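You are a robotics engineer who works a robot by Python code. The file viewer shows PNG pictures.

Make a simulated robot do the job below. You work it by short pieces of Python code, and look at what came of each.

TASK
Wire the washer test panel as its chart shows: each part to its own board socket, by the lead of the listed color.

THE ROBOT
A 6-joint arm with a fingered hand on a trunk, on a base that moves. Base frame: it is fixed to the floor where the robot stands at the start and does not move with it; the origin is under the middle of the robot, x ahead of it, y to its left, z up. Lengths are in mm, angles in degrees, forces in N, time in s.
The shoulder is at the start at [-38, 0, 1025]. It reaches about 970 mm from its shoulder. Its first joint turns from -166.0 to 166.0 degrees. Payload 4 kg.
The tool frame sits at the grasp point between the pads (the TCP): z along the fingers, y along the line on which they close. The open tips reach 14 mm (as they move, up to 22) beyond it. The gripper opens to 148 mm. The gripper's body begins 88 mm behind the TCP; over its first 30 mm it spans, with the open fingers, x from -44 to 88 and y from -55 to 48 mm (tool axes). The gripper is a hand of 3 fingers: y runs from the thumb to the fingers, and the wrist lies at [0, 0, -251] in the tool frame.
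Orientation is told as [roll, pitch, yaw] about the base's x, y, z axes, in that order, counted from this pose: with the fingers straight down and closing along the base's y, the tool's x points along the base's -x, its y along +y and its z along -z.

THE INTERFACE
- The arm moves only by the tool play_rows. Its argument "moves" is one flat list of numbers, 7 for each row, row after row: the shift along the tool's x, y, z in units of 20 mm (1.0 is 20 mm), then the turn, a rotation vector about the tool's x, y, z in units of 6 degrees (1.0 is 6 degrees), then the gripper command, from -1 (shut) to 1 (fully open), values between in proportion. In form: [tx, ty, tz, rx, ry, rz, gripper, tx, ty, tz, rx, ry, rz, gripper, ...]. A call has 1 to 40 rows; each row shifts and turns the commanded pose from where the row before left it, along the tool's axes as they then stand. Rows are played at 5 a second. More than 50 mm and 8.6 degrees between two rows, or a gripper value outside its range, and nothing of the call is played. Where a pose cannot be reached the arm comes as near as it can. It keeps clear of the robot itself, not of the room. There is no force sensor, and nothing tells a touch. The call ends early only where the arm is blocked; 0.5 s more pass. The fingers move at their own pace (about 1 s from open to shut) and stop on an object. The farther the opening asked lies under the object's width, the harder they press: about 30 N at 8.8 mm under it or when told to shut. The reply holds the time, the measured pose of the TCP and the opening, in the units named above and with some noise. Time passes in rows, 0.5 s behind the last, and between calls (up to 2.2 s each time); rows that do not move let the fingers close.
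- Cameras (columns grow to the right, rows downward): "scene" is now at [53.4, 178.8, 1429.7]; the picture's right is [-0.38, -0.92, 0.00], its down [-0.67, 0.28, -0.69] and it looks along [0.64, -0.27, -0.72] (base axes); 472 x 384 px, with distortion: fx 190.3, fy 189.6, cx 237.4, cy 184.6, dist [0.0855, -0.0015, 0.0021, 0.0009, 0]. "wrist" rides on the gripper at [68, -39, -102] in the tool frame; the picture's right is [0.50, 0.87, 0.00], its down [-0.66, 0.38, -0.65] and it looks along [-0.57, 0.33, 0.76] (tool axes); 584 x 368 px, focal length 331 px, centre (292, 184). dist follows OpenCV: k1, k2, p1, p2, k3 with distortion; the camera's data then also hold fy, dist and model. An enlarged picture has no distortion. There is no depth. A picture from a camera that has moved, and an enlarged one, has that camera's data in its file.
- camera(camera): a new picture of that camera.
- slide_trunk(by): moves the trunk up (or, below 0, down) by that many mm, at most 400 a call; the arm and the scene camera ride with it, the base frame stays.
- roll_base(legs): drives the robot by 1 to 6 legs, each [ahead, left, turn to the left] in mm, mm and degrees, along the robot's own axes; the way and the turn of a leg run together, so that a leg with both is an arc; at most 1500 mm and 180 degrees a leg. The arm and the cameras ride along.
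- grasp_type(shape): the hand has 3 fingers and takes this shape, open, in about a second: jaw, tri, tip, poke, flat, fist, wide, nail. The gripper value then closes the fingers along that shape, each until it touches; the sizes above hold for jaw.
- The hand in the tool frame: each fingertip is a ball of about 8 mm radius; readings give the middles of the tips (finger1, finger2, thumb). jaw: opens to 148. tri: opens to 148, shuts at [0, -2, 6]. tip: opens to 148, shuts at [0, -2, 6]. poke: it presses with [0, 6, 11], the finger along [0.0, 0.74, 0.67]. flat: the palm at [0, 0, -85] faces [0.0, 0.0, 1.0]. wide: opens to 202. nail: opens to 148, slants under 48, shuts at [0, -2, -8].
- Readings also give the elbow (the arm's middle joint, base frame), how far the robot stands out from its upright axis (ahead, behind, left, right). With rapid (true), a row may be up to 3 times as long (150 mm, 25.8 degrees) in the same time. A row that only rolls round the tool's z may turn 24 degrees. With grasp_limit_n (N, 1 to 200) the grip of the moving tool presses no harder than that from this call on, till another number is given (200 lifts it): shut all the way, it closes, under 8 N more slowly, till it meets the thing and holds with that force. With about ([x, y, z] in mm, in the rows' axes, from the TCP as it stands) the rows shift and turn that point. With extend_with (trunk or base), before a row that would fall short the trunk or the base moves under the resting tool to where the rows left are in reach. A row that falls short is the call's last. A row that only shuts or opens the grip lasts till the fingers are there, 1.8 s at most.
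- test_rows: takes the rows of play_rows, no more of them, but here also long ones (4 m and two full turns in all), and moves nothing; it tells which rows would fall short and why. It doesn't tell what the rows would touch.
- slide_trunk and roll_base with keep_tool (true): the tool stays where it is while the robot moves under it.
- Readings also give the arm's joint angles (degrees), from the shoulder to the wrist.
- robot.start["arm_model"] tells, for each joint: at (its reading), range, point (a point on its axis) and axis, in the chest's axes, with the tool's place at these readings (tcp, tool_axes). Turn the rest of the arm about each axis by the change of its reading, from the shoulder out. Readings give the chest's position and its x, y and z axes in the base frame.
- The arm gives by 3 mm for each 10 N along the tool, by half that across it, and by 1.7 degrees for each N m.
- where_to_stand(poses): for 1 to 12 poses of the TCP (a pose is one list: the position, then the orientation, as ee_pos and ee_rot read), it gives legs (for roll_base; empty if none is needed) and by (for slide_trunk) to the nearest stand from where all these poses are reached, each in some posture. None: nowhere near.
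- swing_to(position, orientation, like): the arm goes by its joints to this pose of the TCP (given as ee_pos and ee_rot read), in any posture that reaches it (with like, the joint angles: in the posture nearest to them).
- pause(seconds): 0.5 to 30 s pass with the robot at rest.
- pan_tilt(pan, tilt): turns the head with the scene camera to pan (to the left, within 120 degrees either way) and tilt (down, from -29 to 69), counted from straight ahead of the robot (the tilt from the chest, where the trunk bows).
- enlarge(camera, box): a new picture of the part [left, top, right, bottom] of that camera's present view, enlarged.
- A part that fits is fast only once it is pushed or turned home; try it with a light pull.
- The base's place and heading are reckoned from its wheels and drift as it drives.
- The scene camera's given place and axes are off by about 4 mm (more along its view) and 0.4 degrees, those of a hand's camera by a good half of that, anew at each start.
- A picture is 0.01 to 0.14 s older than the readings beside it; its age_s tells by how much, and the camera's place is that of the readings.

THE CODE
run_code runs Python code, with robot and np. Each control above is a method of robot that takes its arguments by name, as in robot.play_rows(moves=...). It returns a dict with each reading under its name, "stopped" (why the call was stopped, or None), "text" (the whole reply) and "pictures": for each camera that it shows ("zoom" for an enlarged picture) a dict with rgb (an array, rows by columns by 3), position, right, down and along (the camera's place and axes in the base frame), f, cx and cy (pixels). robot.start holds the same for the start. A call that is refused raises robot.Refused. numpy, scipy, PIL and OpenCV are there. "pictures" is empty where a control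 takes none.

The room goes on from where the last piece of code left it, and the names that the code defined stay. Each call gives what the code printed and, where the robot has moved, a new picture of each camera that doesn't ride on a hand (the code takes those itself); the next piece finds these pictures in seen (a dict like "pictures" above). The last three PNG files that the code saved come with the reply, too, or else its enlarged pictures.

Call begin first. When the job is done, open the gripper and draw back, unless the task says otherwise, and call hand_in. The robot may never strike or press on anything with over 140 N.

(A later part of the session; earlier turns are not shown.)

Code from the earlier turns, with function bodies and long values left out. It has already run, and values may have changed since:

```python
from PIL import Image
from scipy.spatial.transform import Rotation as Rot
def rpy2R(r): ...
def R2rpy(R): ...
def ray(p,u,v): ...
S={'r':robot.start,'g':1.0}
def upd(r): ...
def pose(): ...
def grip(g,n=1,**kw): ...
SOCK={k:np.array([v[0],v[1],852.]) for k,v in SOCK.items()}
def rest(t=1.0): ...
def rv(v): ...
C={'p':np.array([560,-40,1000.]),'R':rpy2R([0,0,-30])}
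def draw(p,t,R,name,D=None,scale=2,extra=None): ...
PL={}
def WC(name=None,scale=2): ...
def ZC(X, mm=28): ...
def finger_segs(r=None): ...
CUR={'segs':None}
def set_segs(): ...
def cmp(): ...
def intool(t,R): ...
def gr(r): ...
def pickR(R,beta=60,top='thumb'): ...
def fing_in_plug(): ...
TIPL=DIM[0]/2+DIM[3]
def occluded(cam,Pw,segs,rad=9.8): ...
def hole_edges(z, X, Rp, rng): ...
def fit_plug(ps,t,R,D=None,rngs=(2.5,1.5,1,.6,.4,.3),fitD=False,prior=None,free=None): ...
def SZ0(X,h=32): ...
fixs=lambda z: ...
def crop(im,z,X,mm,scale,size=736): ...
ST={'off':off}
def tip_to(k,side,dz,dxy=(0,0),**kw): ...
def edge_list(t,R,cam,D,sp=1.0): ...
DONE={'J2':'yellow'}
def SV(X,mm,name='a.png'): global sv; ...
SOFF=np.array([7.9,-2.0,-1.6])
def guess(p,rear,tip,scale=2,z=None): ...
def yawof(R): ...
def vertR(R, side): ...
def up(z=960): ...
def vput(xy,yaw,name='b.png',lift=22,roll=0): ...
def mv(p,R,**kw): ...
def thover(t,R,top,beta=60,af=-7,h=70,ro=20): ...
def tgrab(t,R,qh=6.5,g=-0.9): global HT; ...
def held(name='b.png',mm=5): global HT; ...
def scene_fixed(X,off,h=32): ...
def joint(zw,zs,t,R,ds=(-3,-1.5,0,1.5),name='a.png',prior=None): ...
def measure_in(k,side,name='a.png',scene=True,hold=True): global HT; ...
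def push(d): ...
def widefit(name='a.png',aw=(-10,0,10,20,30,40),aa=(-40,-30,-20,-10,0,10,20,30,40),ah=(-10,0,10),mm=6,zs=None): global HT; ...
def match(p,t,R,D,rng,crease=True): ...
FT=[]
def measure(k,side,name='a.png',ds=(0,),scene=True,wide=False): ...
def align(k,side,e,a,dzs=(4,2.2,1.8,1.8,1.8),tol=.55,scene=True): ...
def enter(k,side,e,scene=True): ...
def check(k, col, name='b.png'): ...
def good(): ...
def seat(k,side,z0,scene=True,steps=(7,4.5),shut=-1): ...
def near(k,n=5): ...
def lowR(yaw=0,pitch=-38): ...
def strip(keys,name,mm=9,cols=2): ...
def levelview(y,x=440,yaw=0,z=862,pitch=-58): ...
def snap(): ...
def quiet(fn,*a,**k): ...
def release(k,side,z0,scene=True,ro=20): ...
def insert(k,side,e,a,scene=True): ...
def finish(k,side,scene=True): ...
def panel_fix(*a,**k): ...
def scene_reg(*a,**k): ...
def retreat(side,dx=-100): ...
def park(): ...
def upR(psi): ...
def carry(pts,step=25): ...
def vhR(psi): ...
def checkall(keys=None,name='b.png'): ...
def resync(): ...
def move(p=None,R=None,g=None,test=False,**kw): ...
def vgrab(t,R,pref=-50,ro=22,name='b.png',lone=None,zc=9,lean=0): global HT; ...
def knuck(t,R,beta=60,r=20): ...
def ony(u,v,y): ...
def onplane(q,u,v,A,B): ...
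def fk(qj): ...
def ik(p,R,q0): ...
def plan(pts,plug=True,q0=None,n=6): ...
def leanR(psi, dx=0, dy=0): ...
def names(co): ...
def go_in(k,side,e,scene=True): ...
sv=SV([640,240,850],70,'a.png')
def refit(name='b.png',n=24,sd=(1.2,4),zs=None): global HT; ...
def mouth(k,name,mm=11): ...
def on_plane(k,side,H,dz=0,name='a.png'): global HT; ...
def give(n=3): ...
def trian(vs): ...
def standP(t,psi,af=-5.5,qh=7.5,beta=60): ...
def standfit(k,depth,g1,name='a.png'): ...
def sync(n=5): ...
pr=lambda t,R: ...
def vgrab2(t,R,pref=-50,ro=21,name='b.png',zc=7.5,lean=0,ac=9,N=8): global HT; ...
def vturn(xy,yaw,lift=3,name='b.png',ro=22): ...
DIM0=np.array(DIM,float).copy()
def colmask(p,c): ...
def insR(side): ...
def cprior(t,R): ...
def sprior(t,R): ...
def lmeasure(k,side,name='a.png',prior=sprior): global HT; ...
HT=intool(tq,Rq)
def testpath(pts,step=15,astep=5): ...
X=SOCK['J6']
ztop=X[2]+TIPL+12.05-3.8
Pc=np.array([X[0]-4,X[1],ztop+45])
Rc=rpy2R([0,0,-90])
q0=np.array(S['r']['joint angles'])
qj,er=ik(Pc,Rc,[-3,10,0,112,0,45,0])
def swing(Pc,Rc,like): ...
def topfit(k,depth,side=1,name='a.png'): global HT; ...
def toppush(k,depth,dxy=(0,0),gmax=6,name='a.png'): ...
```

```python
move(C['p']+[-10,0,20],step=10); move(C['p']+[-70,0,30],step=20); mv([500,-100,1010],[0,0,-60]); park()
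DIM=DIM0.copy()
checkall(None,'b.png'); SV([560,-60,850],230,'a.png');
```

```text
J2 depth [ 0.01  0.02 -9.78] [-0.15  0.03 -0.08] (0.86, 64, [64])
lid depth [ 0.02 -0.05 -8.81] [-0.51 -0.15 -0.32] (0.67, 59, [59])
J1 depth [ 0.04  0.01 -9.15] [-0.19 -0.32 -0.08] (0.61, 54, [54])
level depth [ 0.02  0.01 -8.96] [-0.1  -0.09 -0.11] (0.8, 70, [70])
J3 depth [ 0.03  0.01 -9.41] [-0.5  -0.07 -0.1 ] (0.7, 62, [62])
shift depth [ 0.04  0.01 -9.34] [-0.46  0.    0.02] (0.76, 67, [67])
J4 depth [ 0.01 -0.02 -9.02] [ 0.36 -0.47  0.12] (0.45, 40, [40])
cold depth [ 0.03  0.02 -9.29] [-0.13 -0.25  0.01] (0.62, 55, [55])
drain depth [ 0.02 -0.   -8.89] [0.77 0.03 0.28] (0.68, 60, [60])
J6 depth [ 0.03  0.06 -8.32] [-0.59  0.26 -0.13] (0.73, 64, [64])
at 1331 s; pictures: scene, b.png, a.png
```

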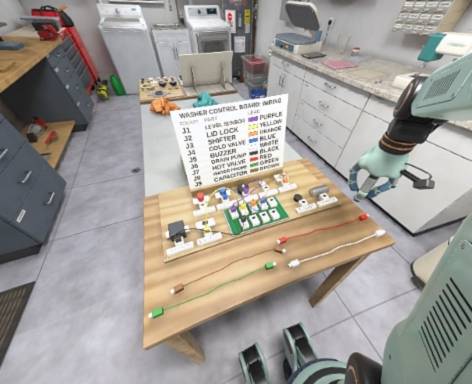

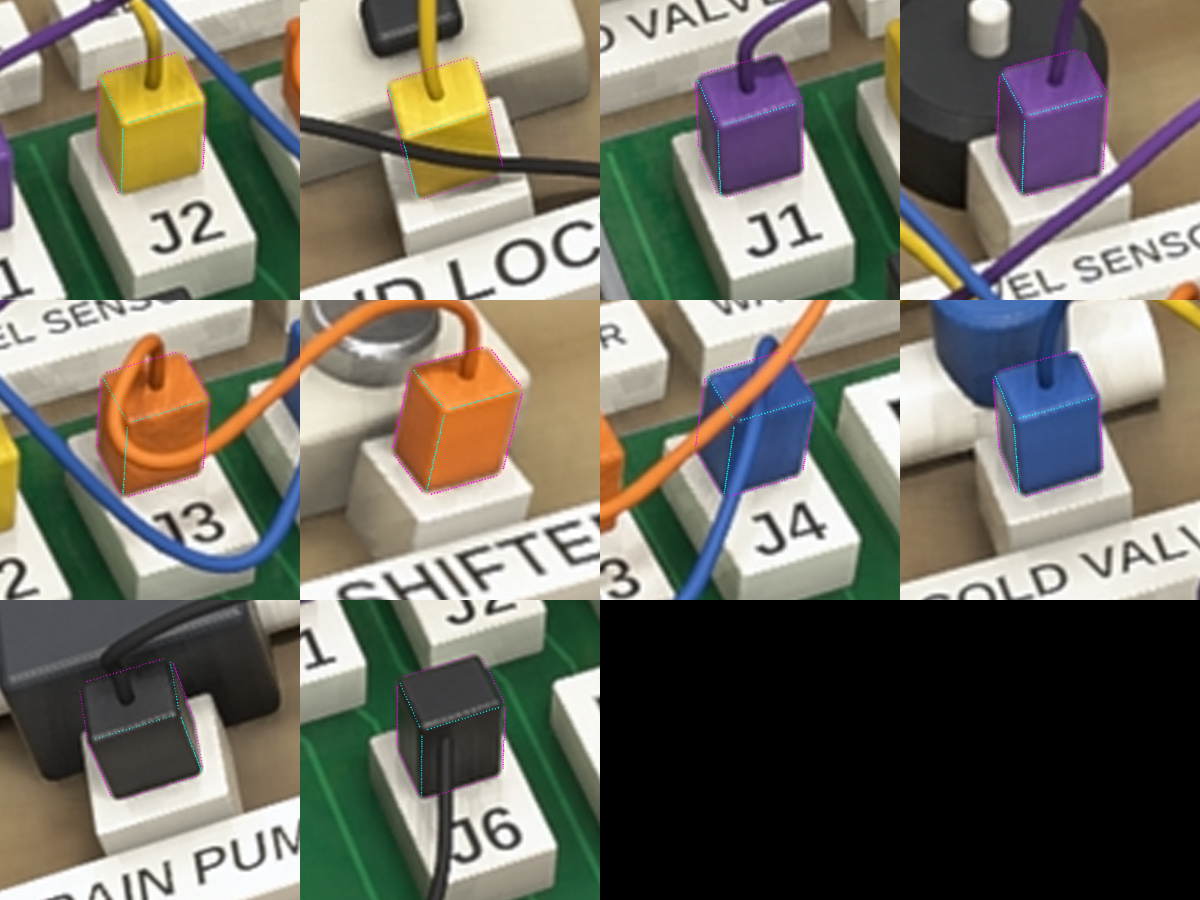

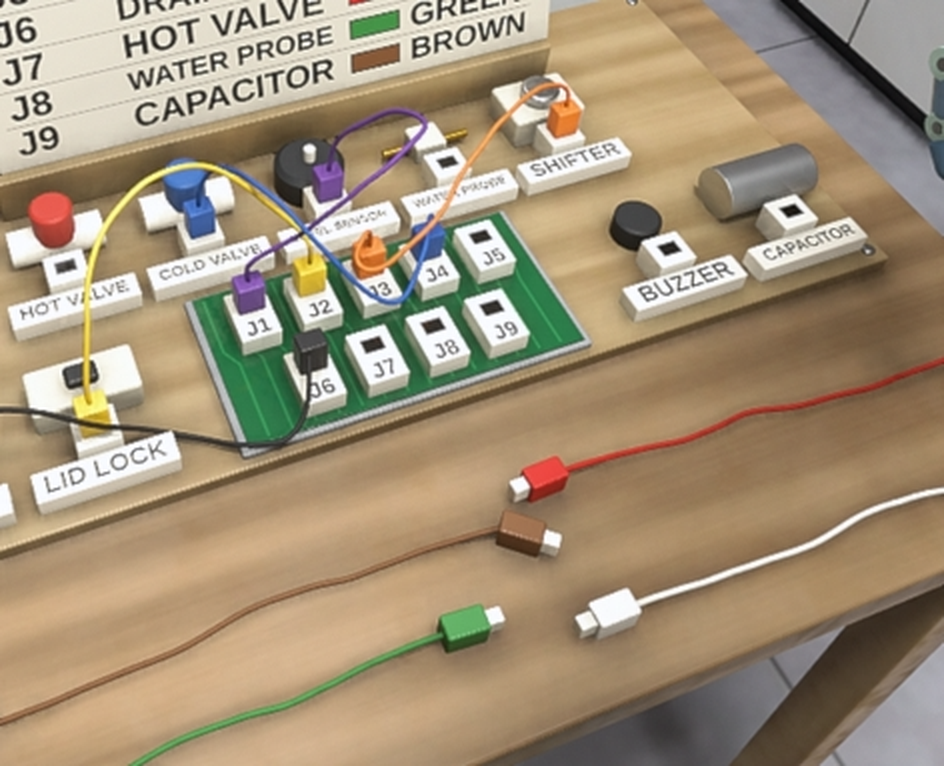

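```python
ST['col']='red'; FT.clear(); mv([500,-100,960],[0,0,-80])
t,R=vgrab(*PL['redI'],pref=-90,lone=1,ro=21); WC('c.png');
```

```text
plug [512.73 -75.45 829.5 ] [-0.36  1.29 92.  ] (0.77, 50, [50])
plug [513.19 -76.27 828.12] [ 0.25  0.31 92.28] (0.99, 91, [91])
in hand [-2.29 -4.63  9.73] a [ 0.99  0.08 -0.07] h [-0.06 -0.04 -1.  ] (0.86, 54, [54]) [[11.9, 8.5, 6.1], [-10.8, 6.6, 5.1], [0.3, -18.1, 6.2]]
[-2.21 -3.83 87.14]
at 1339 s; pictures: scene, b.png, c.png
```

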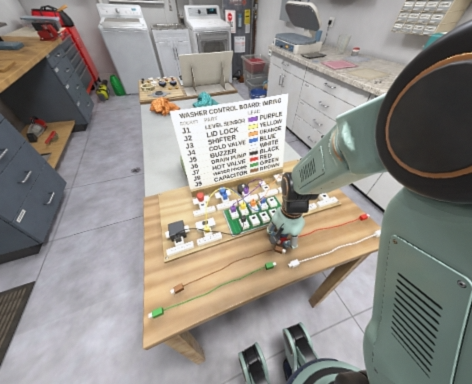

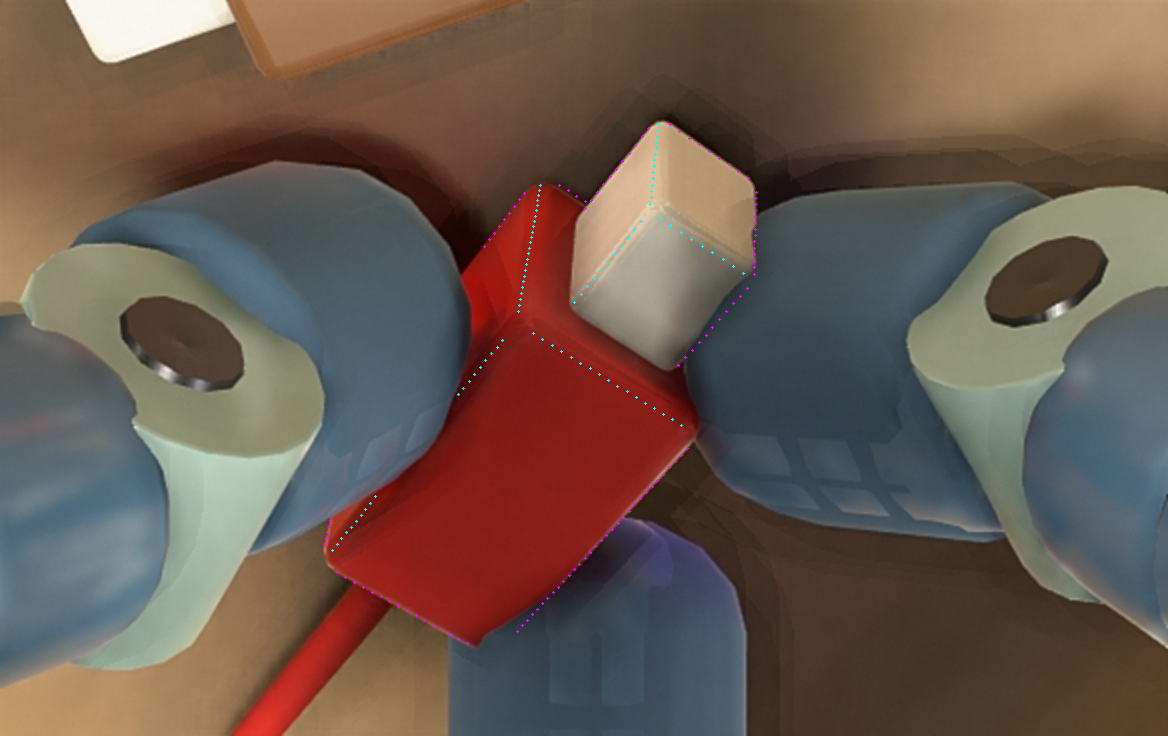

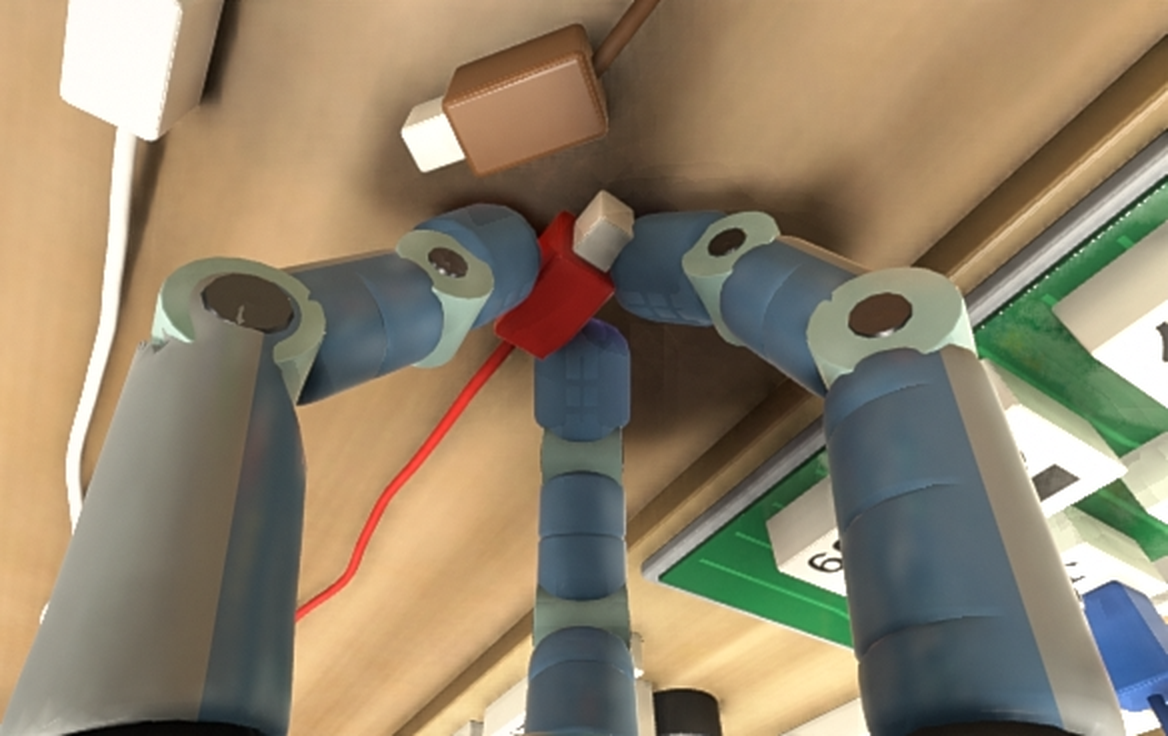

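```python
t=C['p']+C['R']@HT[0]; R=C['R']@HT[1]; z0_=t[2]
move(C['p']+[0,0,16],step=8); carry([([542,-20,z0_+18],R),([545,130,z0_+18],R),([530,188,z0_+16],R)],step=15); move(C['p']+[0,0,-16],step=6)
tB,RB=vput([529,190],84,lift=2)
up(950); park(); SV([520,-120,835],110,'a.png');
```

```text
plug [528.82 189.34 827.57] [-0.08 -0.14 83.11] (0.98, 91, [91])
at 1355 s; pictures: scene, b.png, a.png
```

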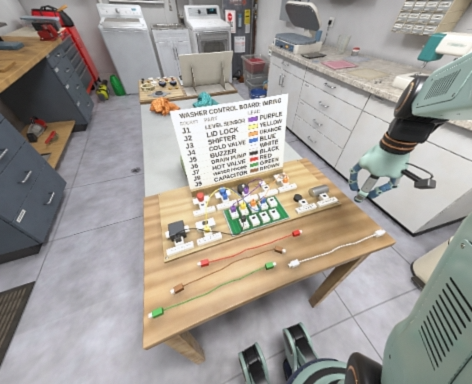

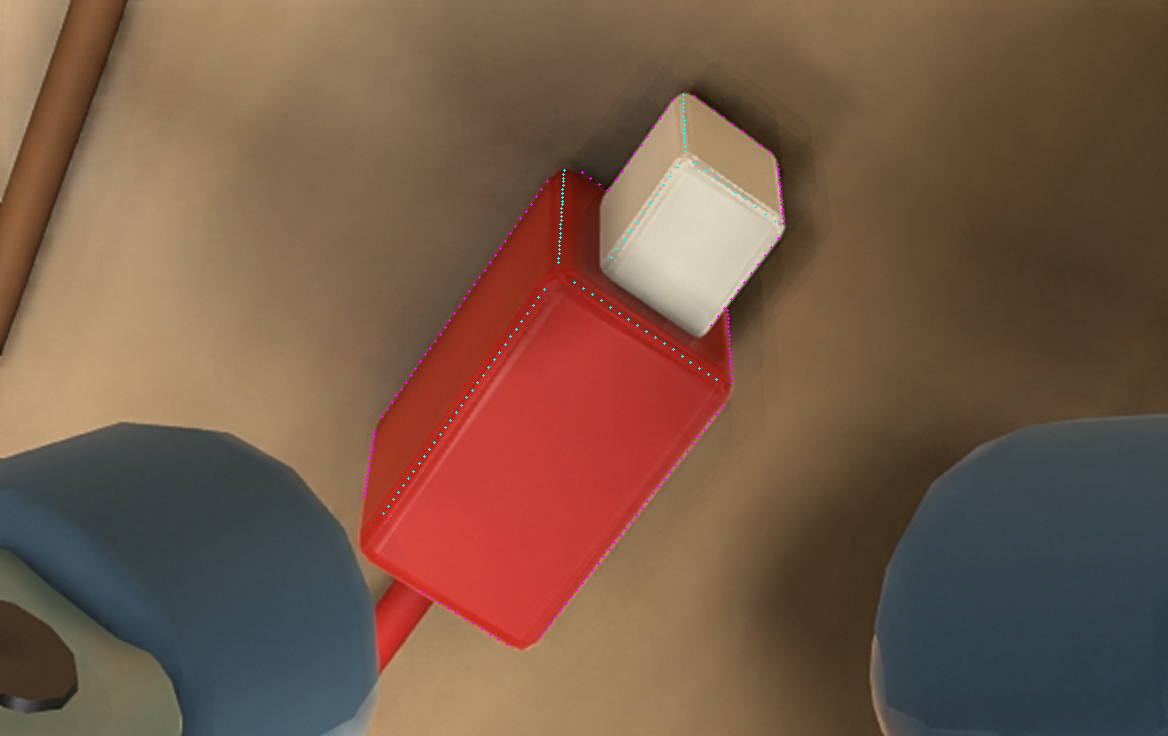

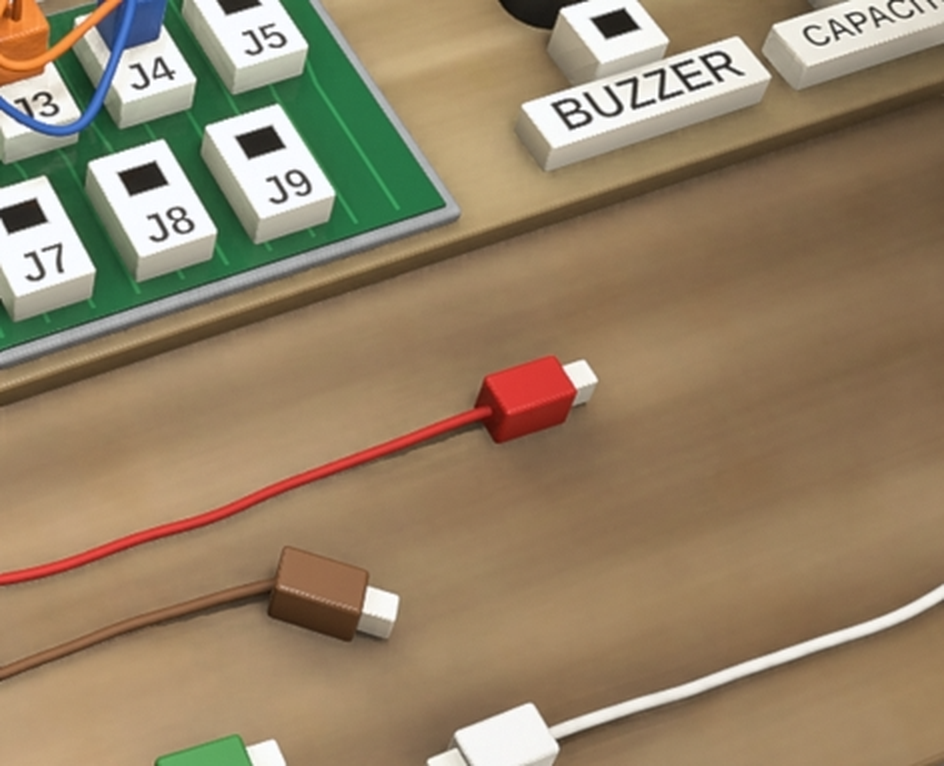

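```python
import inspect
t,R=guess(sv,(484,411),(592,379))
print(t,R)
print(knuck(t,R,58))
print(DONE, ST)
```

```text
[ 521.29 -135.14  828.2 ] -92.8 35.8
[ 521.29 -135.14  828.2 ] [[-0.05  1.    0.  ]
 [-1.   -0.05 -0.  ]
 [-0.    0.    1.  ]]
[[504.0, -126.0, 825.0], [495.0, -107.0, 830.0], [478.0, -76.0, 836.0], [491.0, -38.0, 868.0]]
[[539.0, -128.0, 825.0], [550.0, -110.0, 830.0], [570.0, -81.0, 836.0], [560.0, -41.0, 868.0]]
None
{'J2': 'yellow', 'lid': 'yellow', 'J1': 'purple', 'level': 'purple', 'J3': 'orange', 'shift': 'orange', 'J4': 'blue', 'cold': 'blue', 'drain': 'black', 'J6': 'black'} {'off': array([0., 0., 0.]), 'pw': 2.5, 'top': 2, 'pick': {'beta': 56, 'af': -6.5, 'top': 'thumb'}, 'dbg': False, 'v': False, 'q': (0.69, 35, [35]), 'col': 'red', 'z0': np.float64(-0.6857166464831973), 'dark': 0.6, 'rngs': (4, 3, 1.5, 0.8, 0.4)}
at 1355 s; pictures: none, as the robot has not moved
```

```python
names=[k for k,v in globals().items() if inspect.isfunction(v)]
ST['col']='red'; FT.clear(); ST['off']=np.zeros(3); ST['pw']=1.5; DIM=DIM0.copy()
mv([520,-60,960],[0,0,0],g=gr(24))
t,R=thover(t,R,'thumb',beta=58)
WC('b.png')
```

```text
plug [ 521.05 -132.67  829.08] [ -0.74   0.15 -91.43] (0.96, 47, [47])
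at 1361 s; pictures: scene, a.png, b.png
```

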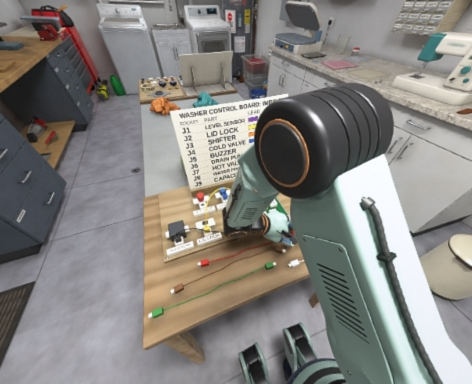

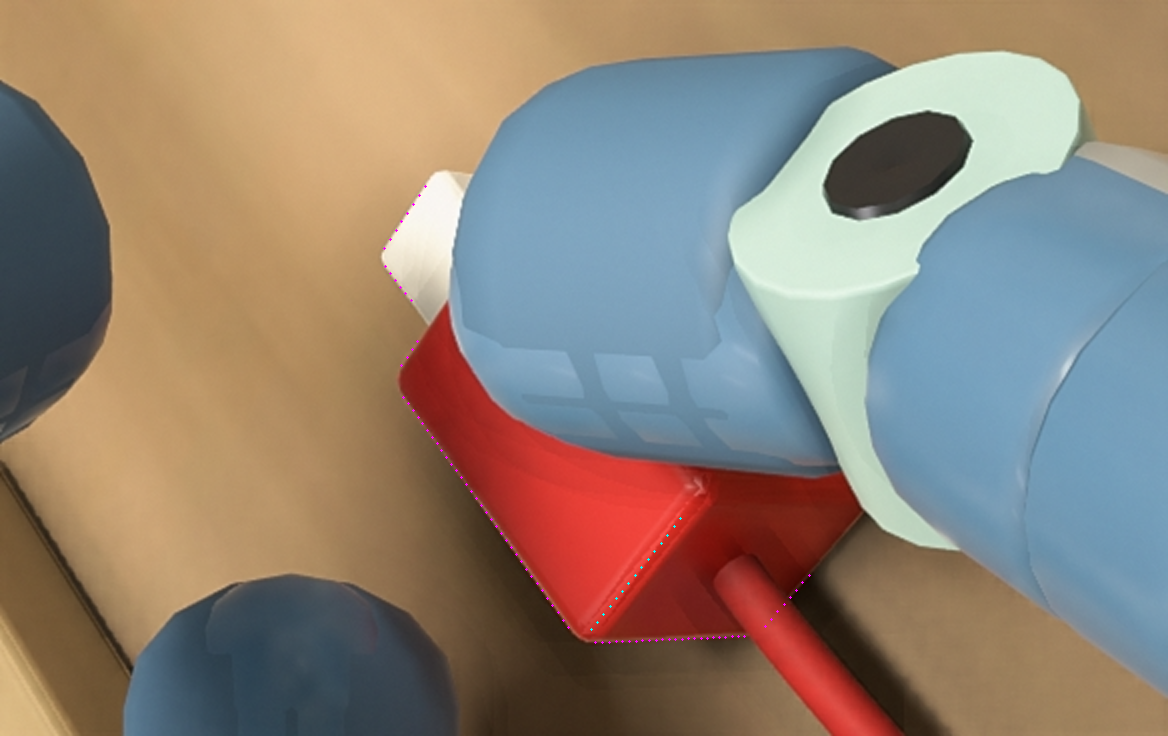

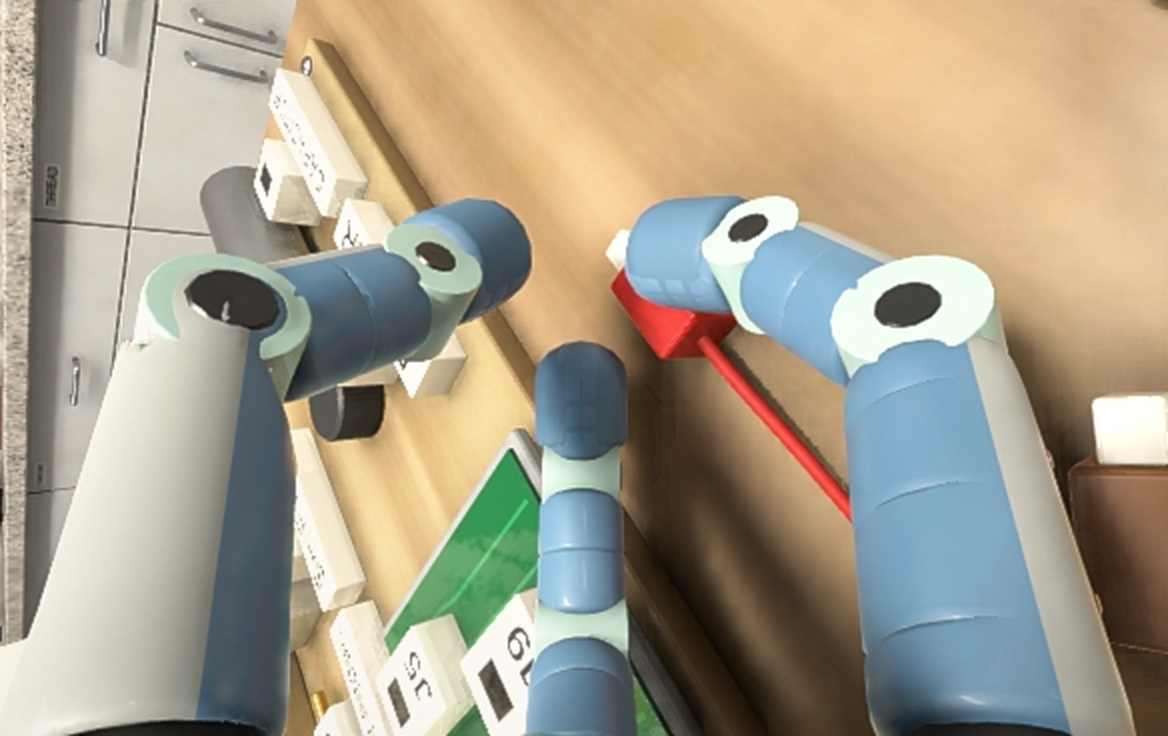

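```python
res_=tgrab(t,R,g=-0.91,qh=6)
print(good() if res_ else None)
```

```text
plug [ 521.9  -132.99  828.25] [  0.09  -0.71 -91.98] (0.95, 80, [80])
plug [ 521.74 -133.42  826.99] [  0.28  -0.8  -92.09] (0.96, 69, [69])
open [[-8.8, -16.3, 0.6], [-8.4, 16.8, 0.9], [7.5, 0.5, 23.4]]
held [-0.6   3.63 10.2 ] lean 29.9 [[-4.6, -13.1, 1.9], [-5.4, 11.2, 1.4], [-0.1, -0.4, 14.5]] 13.5
True
at 1367 s; pictures: scene, a.png, b.png
```

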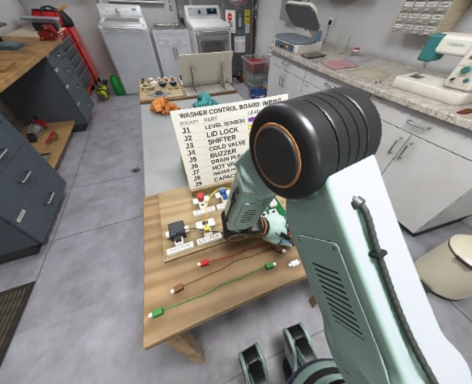

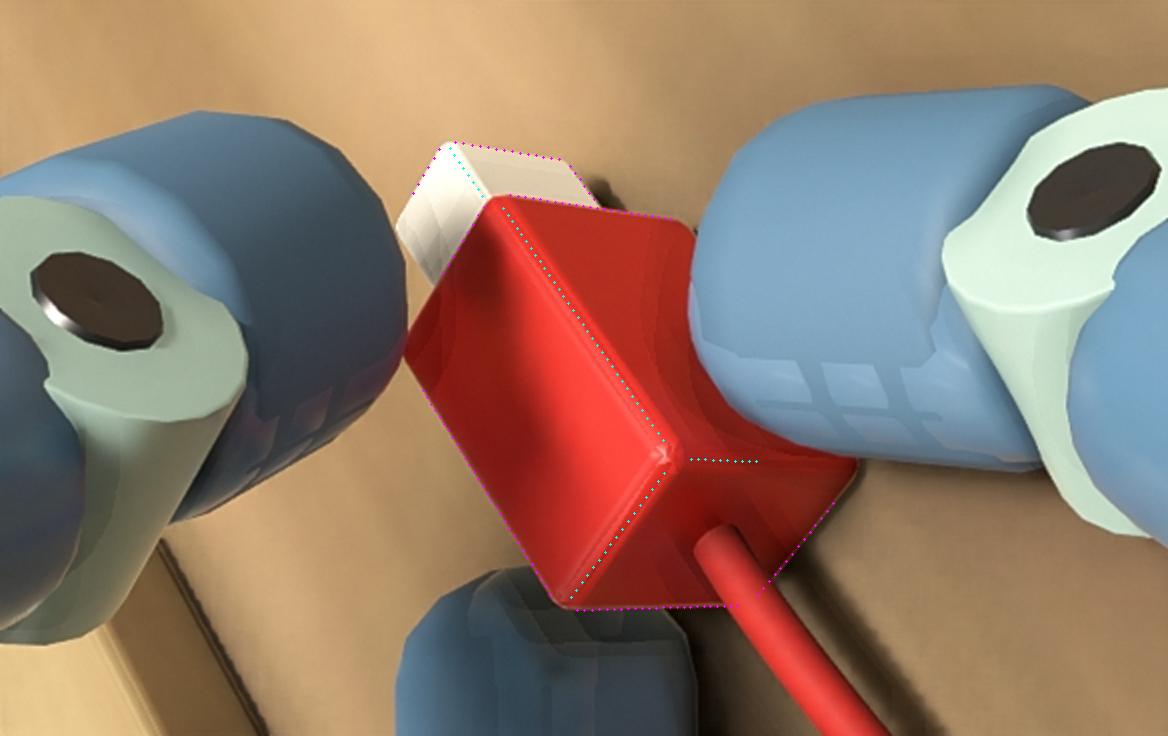

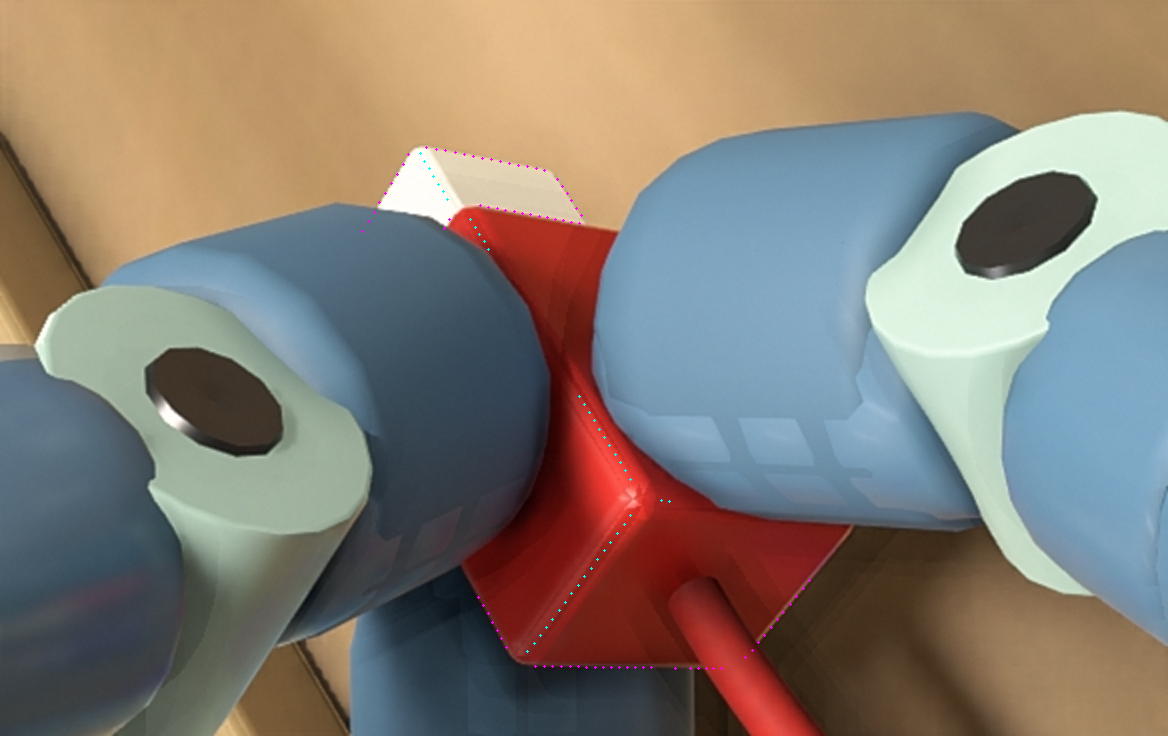

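```python
t=C['p']+C['R']@HT[0]; R=C['R']@HT[1]
carry([((520,-125,880),R),((525,-80,905),270),((545,-30,900),270)])
rest(.5); WC('b.png'); SV([630,-20,890],110,'a.png'); print(S['r']['gripper_width'])
```

```text
13.0
at 1372 s; pictures: scene, b.png, a.png
```

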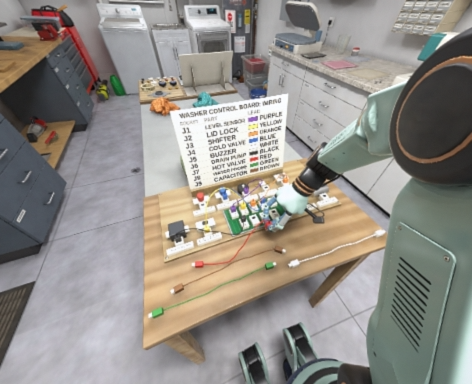

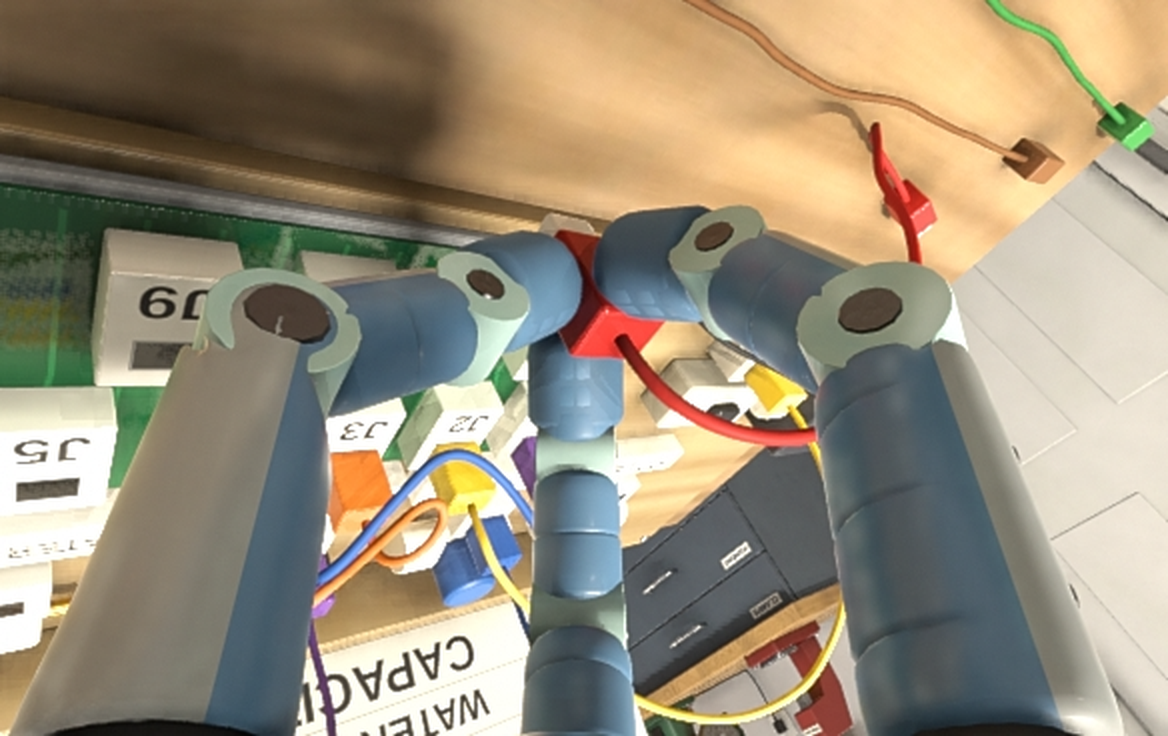

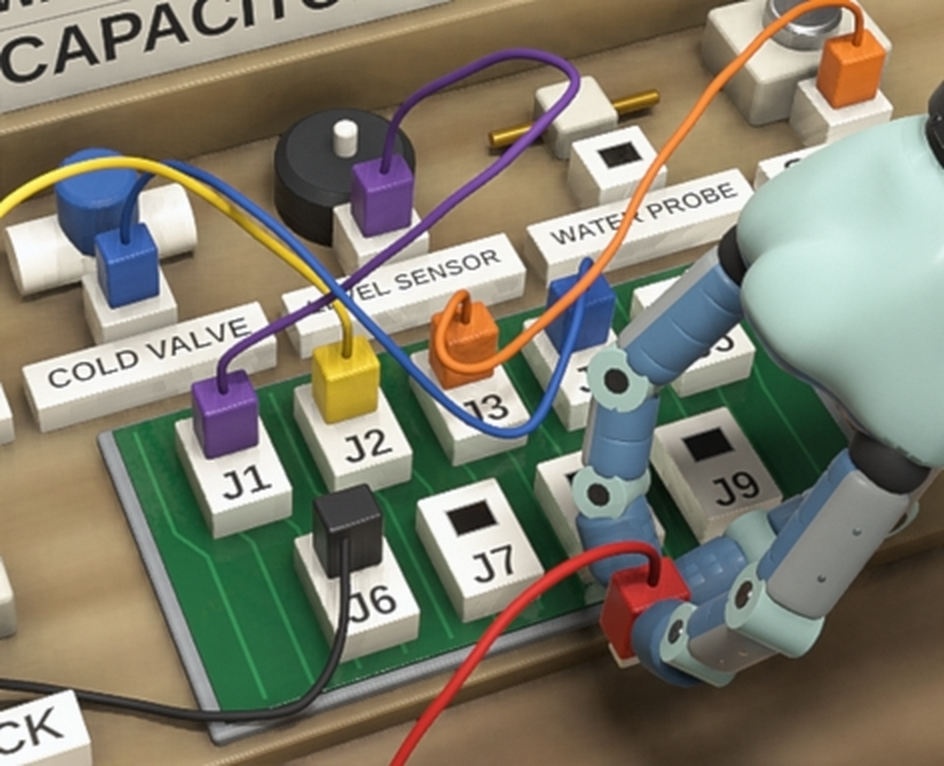

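```python
w=WC()
print(sv['rgb'].shape)
def tri2(p1,uv1,p2,uv2):
    q=dict(p1); q['position']=np.array(p1['position'])+SOFF
    o1,d1=np.array(q['position']),ray(q,*uv1); o2,d2=np.array(p2['position']),ray(p2,*uv2)
    d1=np.array(d1); d2=np.array(d2)
    A=np.array([d1,-d2]).T; s=np.linalg.lstsq(A,o2-o1,rcond=None)[0]; a=o1+s[0]*d1; b=o2+s[1]*d2; return ((a+b)/2).round(0),np.linalg.norm(a-b).round(1)
```

```text
(383, 472, 3)
at 1372 s; pictures: none, as the robot has not moved
```

```python
q=dict(sv); q['position']=np.array(sv['position'])+SOFF
print('blue',trian([(q,517/2,434/2),(w,460/2,455/2)]))
print('orange',trian([(q,470/2,368/2),(w,438/2,505/2)]))
Rc=insR(-1)@HT[1].T; Pc=SOCK['J7']+[0,0,TIPL]-Rc@HT[0]
for s in finger_segs(): print((s@Rc.T+Pc).round(0).tolist())
print('cam',Pc+Rc@np.array([68,-39,-102]))
```

```text
blue (array([615.69, -26.02, 890.76]), [array([ 0.1, -0.8]), array([ 0.4, -0.8])])
orange (array([641.92, -22.31, 891.84]), [array([ 0. , -0.2]), array([ 0.1, -0.2])])
[[602.0, -15.0, 883.0], [592.0, -19.0, 901.0], [573.0, -24.0, 931.0], [579.0, -50.0, 972.0]]
[[625.0, -15.0, 881.0], [635.0, -18.0, 899.0], [653.0, -24.0, 930.0], [648.0, -49.0, 972.0]]
[[614.0, -28.0, 876.0], [614.0, -47.0, 886.0], [614.0, -80.0, 900.0], [614.0, -102.0, 942.0]]
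cam [ 546.   -106.49  951.42]
at 1372 s; pictures: none, as the robot has not moved
```

```python
k,side='J7',-1
FT.clear(); ST['off']=np.zeros(3)
tip_to(k,side,10,dxy=(-55,0),step=15); tip_to(k,side,9,step=8); rest(.5)
e,a=quiet(measure,k,side,wide=True)
WC('b.png'); SV([630,-20,890],90,'c.png')
```

```text
off [1.3 1.1 0.1] {'J7': 43, 'J8': 56, 'J9': 56, 'hot': 45} TIP [-1.83  1.26  9.28] TILT [ 4.86 -0.58  0.71] fingers [[-5.0, -12.5, 1.4], [-3.6, 11.5, 2.4], [-0.9, 0.2, 14.1]] w 12.1
   q (0.69, 81, [36, 45])
at 1376 s; pictures: scene, a.png, b.png, c.png
```

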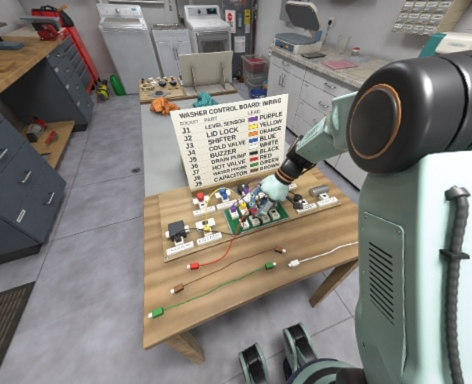

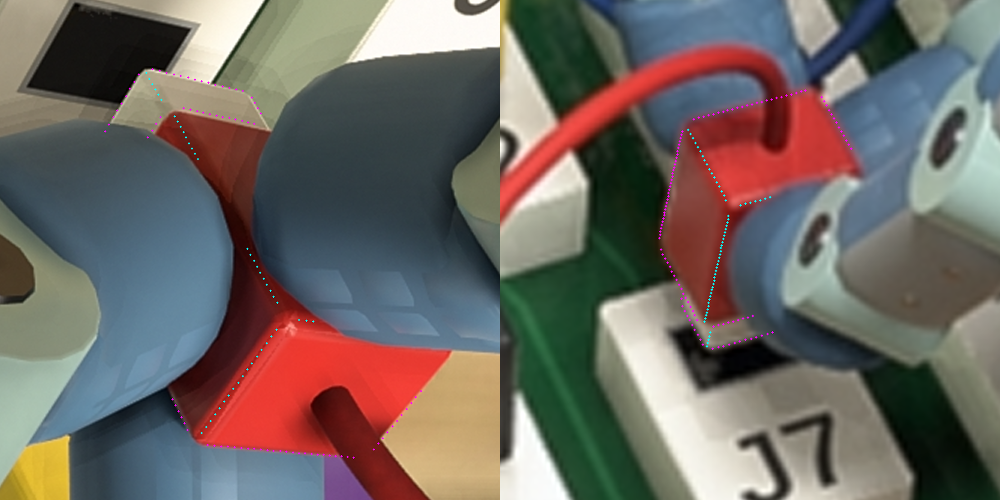

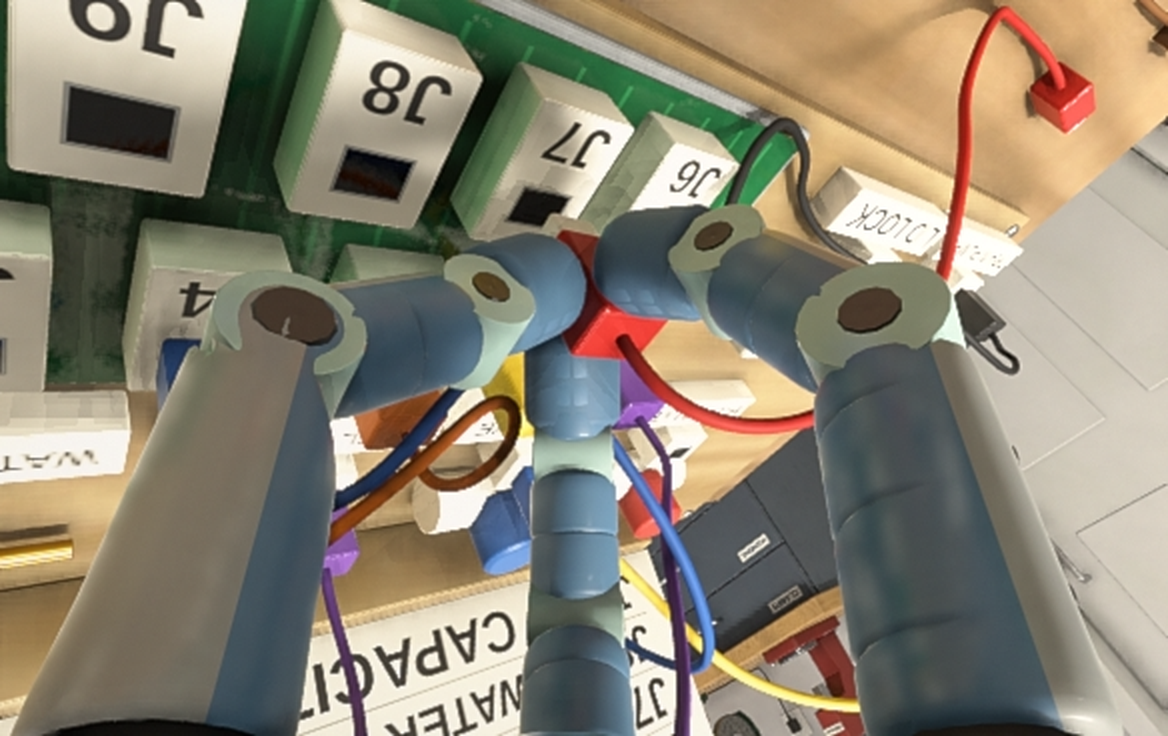

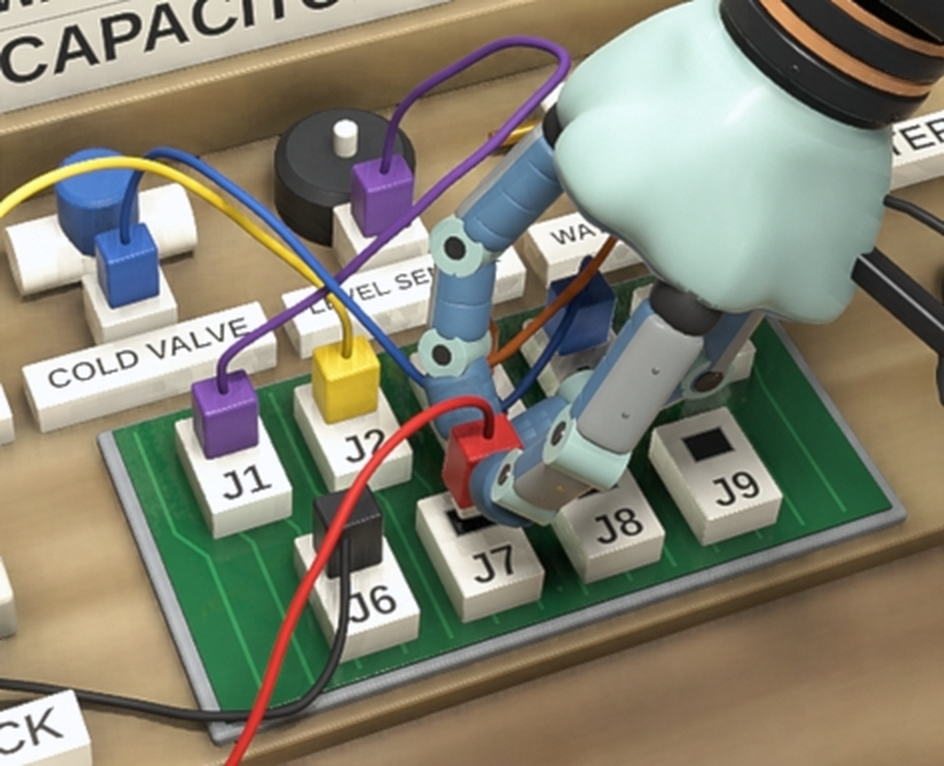

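```python
e,a=quiet(align,k,side,e,a)
```

```text
off [0.3 0.5 0.1] {'J7': 35, 'J8': 56, 'J9': 56, 'hot': 51} TIP [0.95 0.56 4.  ] TILT [-0.33 -0.02 -0.38] fingers [[-4.9, -12.4, 1.6], [-3.5, 11.6, 2.5], [-0.8, 0.4, 14.2]] w 12.1
   q (0.75, 83, [37, 46])
  off [-0.4  0.1 -0.1] {'J7': 30, 'J8': 56, 'J9': 56, 'hot': 50} TIP [0.9  0.29 2.56] TILT [-1.26 -0.24 -1.11] fingers [[-4.8, -12.2, 2.0], [-3.2, 11.8, 2.5], [-0.4, 0.7, 14.4]] w 12.1
   q (0.71, 79, [35, 44])
  off [0.3 0.5 0.1] {'J7': 27, 'J8': 56, 'J9': 56, 'hot': 54} TIP [-0.21 -0.01  1.3 ] TILT [-0.06 -0.02 -0.03] fingers [[-5.0, -12.5, 1.5], [-3.6, 11.5, 2.5], [-1.0, 0.2, 14.2]] w 12.1
   q (0.75, 83, [35, 48])
at 1379 s; pictures: scene, a.png
```

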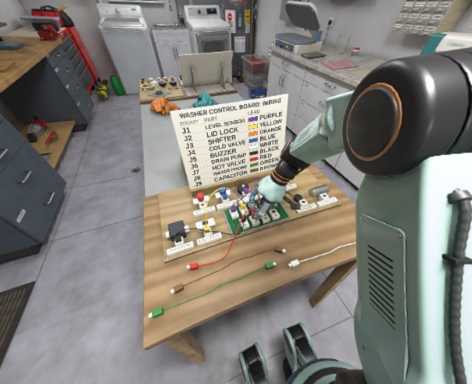

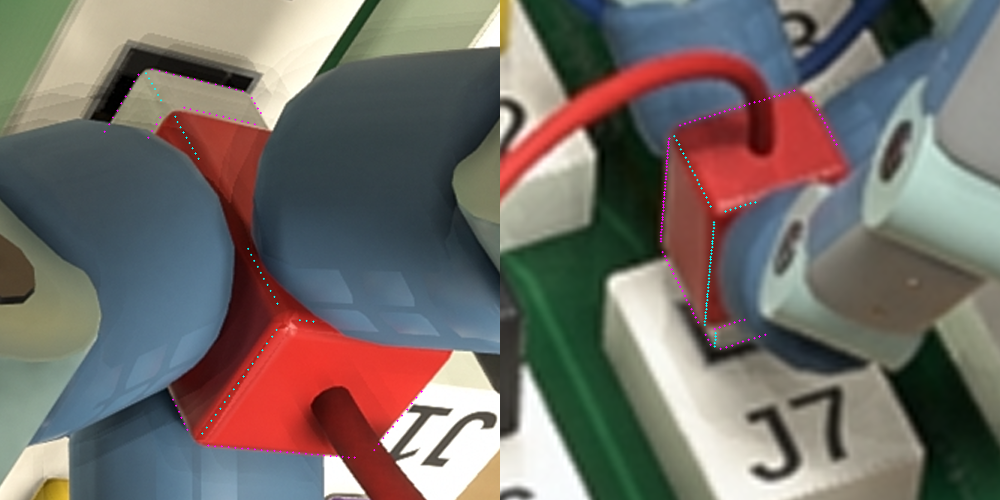

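```python
ok=quiet(go_in,k,side,e); print(ok, give(2))
```

```text
off [ 0.   1.8 -2.6] {'J8': 56, 'J9': 56, 'hot': 54} IN [-0.08 -0.01  0.43] TILT [-0.39  0.39  0.32] (0.26, 28, [9, 19]) [[-2.7, -10.5, 6.4], [-1.2, 11.3, 8.4], [-3.3, -0.6, 11.6]]
ENTRY DOUBTFUL [ 0.09  2.39 -1.84]
False [-0.4  0.1 -0.1]
at 1383 s; pictures: scene, b.png
```

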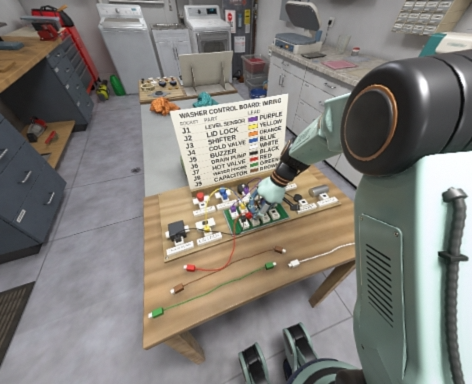

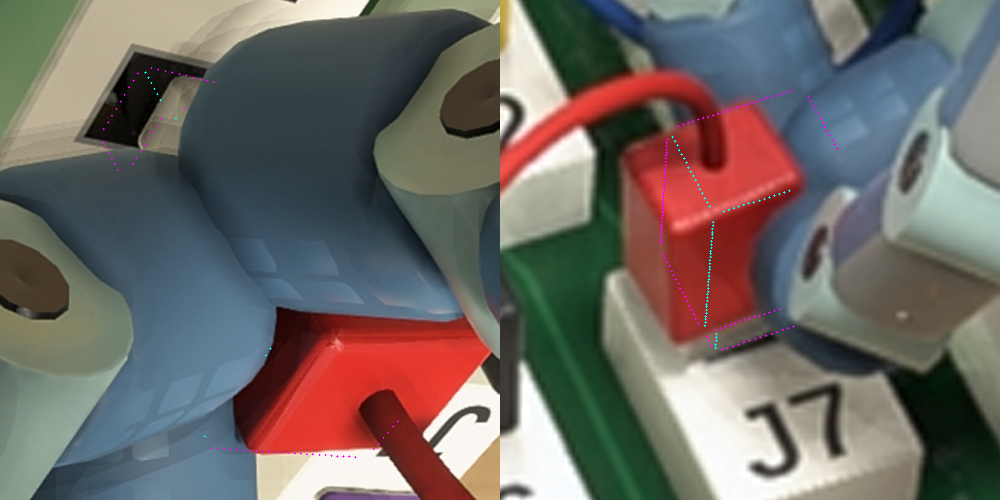

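```python
rest(.5); print(S['r']['fingertips'],S['r']['gripper_width'],S['g'])
WC('b.png'); SV(SOCK[k]+[0,0,15],40,'c.png')
set_segs(); 
t=SOCK[k]+[0,6,TIPL]; R=insR(-1)
zw=ZC(t+R[:,0]*4,26); zs=scene_reg(SOCK[k]+[0,0,15],np.zeros(3))
res=[]
for dy in (4,6,8):
  for ax in (-10,-5,0,5,10):
    t1,R1,_,q=fit_plug([zw,zs],SOCK[k]+[0,dy,TIPL],rv([np.radians(ax),0,0])@R,rngs=(2,1.5,1.2,.8,.6,.4)); res.append((q[1],t1,R1,q))
res.sort(key=lambda a:-a[0]); _,t,R,q=res[0]; print([r_[3] for r_ in res[:4]])
print(t+R[:,0]*TIPL-SOCK[k],np.degrees(Rot.from_matrix(R@insR(-1).T).as_rotvec()))
HTo=HT; HT=intool(t,R); print(fing_in_plug())
Image.fromarray(np.hstack([crop(draw(zw,t,R,None),zw,t+R[:,0]*4,20,2,500),crop(draw(zs,t,R,None,scale=6),zs,t+R[:,0]*8,30,6,500)])).save('a.png')
```

```text
[[10.7, 5.1, 6.0], [-10.8, 5.1, 5.7], [-0.1, -11.5, 5.9]] 6.8 -0.91
[(0.23, 25, [23, 2]), (0.21, 22, [11, 11]), (0.2, 21, [11, 10]), (0.2, 21, [11, 10])]
[ 3.88 10.25  2.81] [  8.46 -15.2  -24.88]
[[-0.8, -4.0, 11.8], [5.1, 15.0, 3.5], [7.6, 10.4, 22.6]]
at 1383 s; pictures: scene, b.png, c.png, a.png
```

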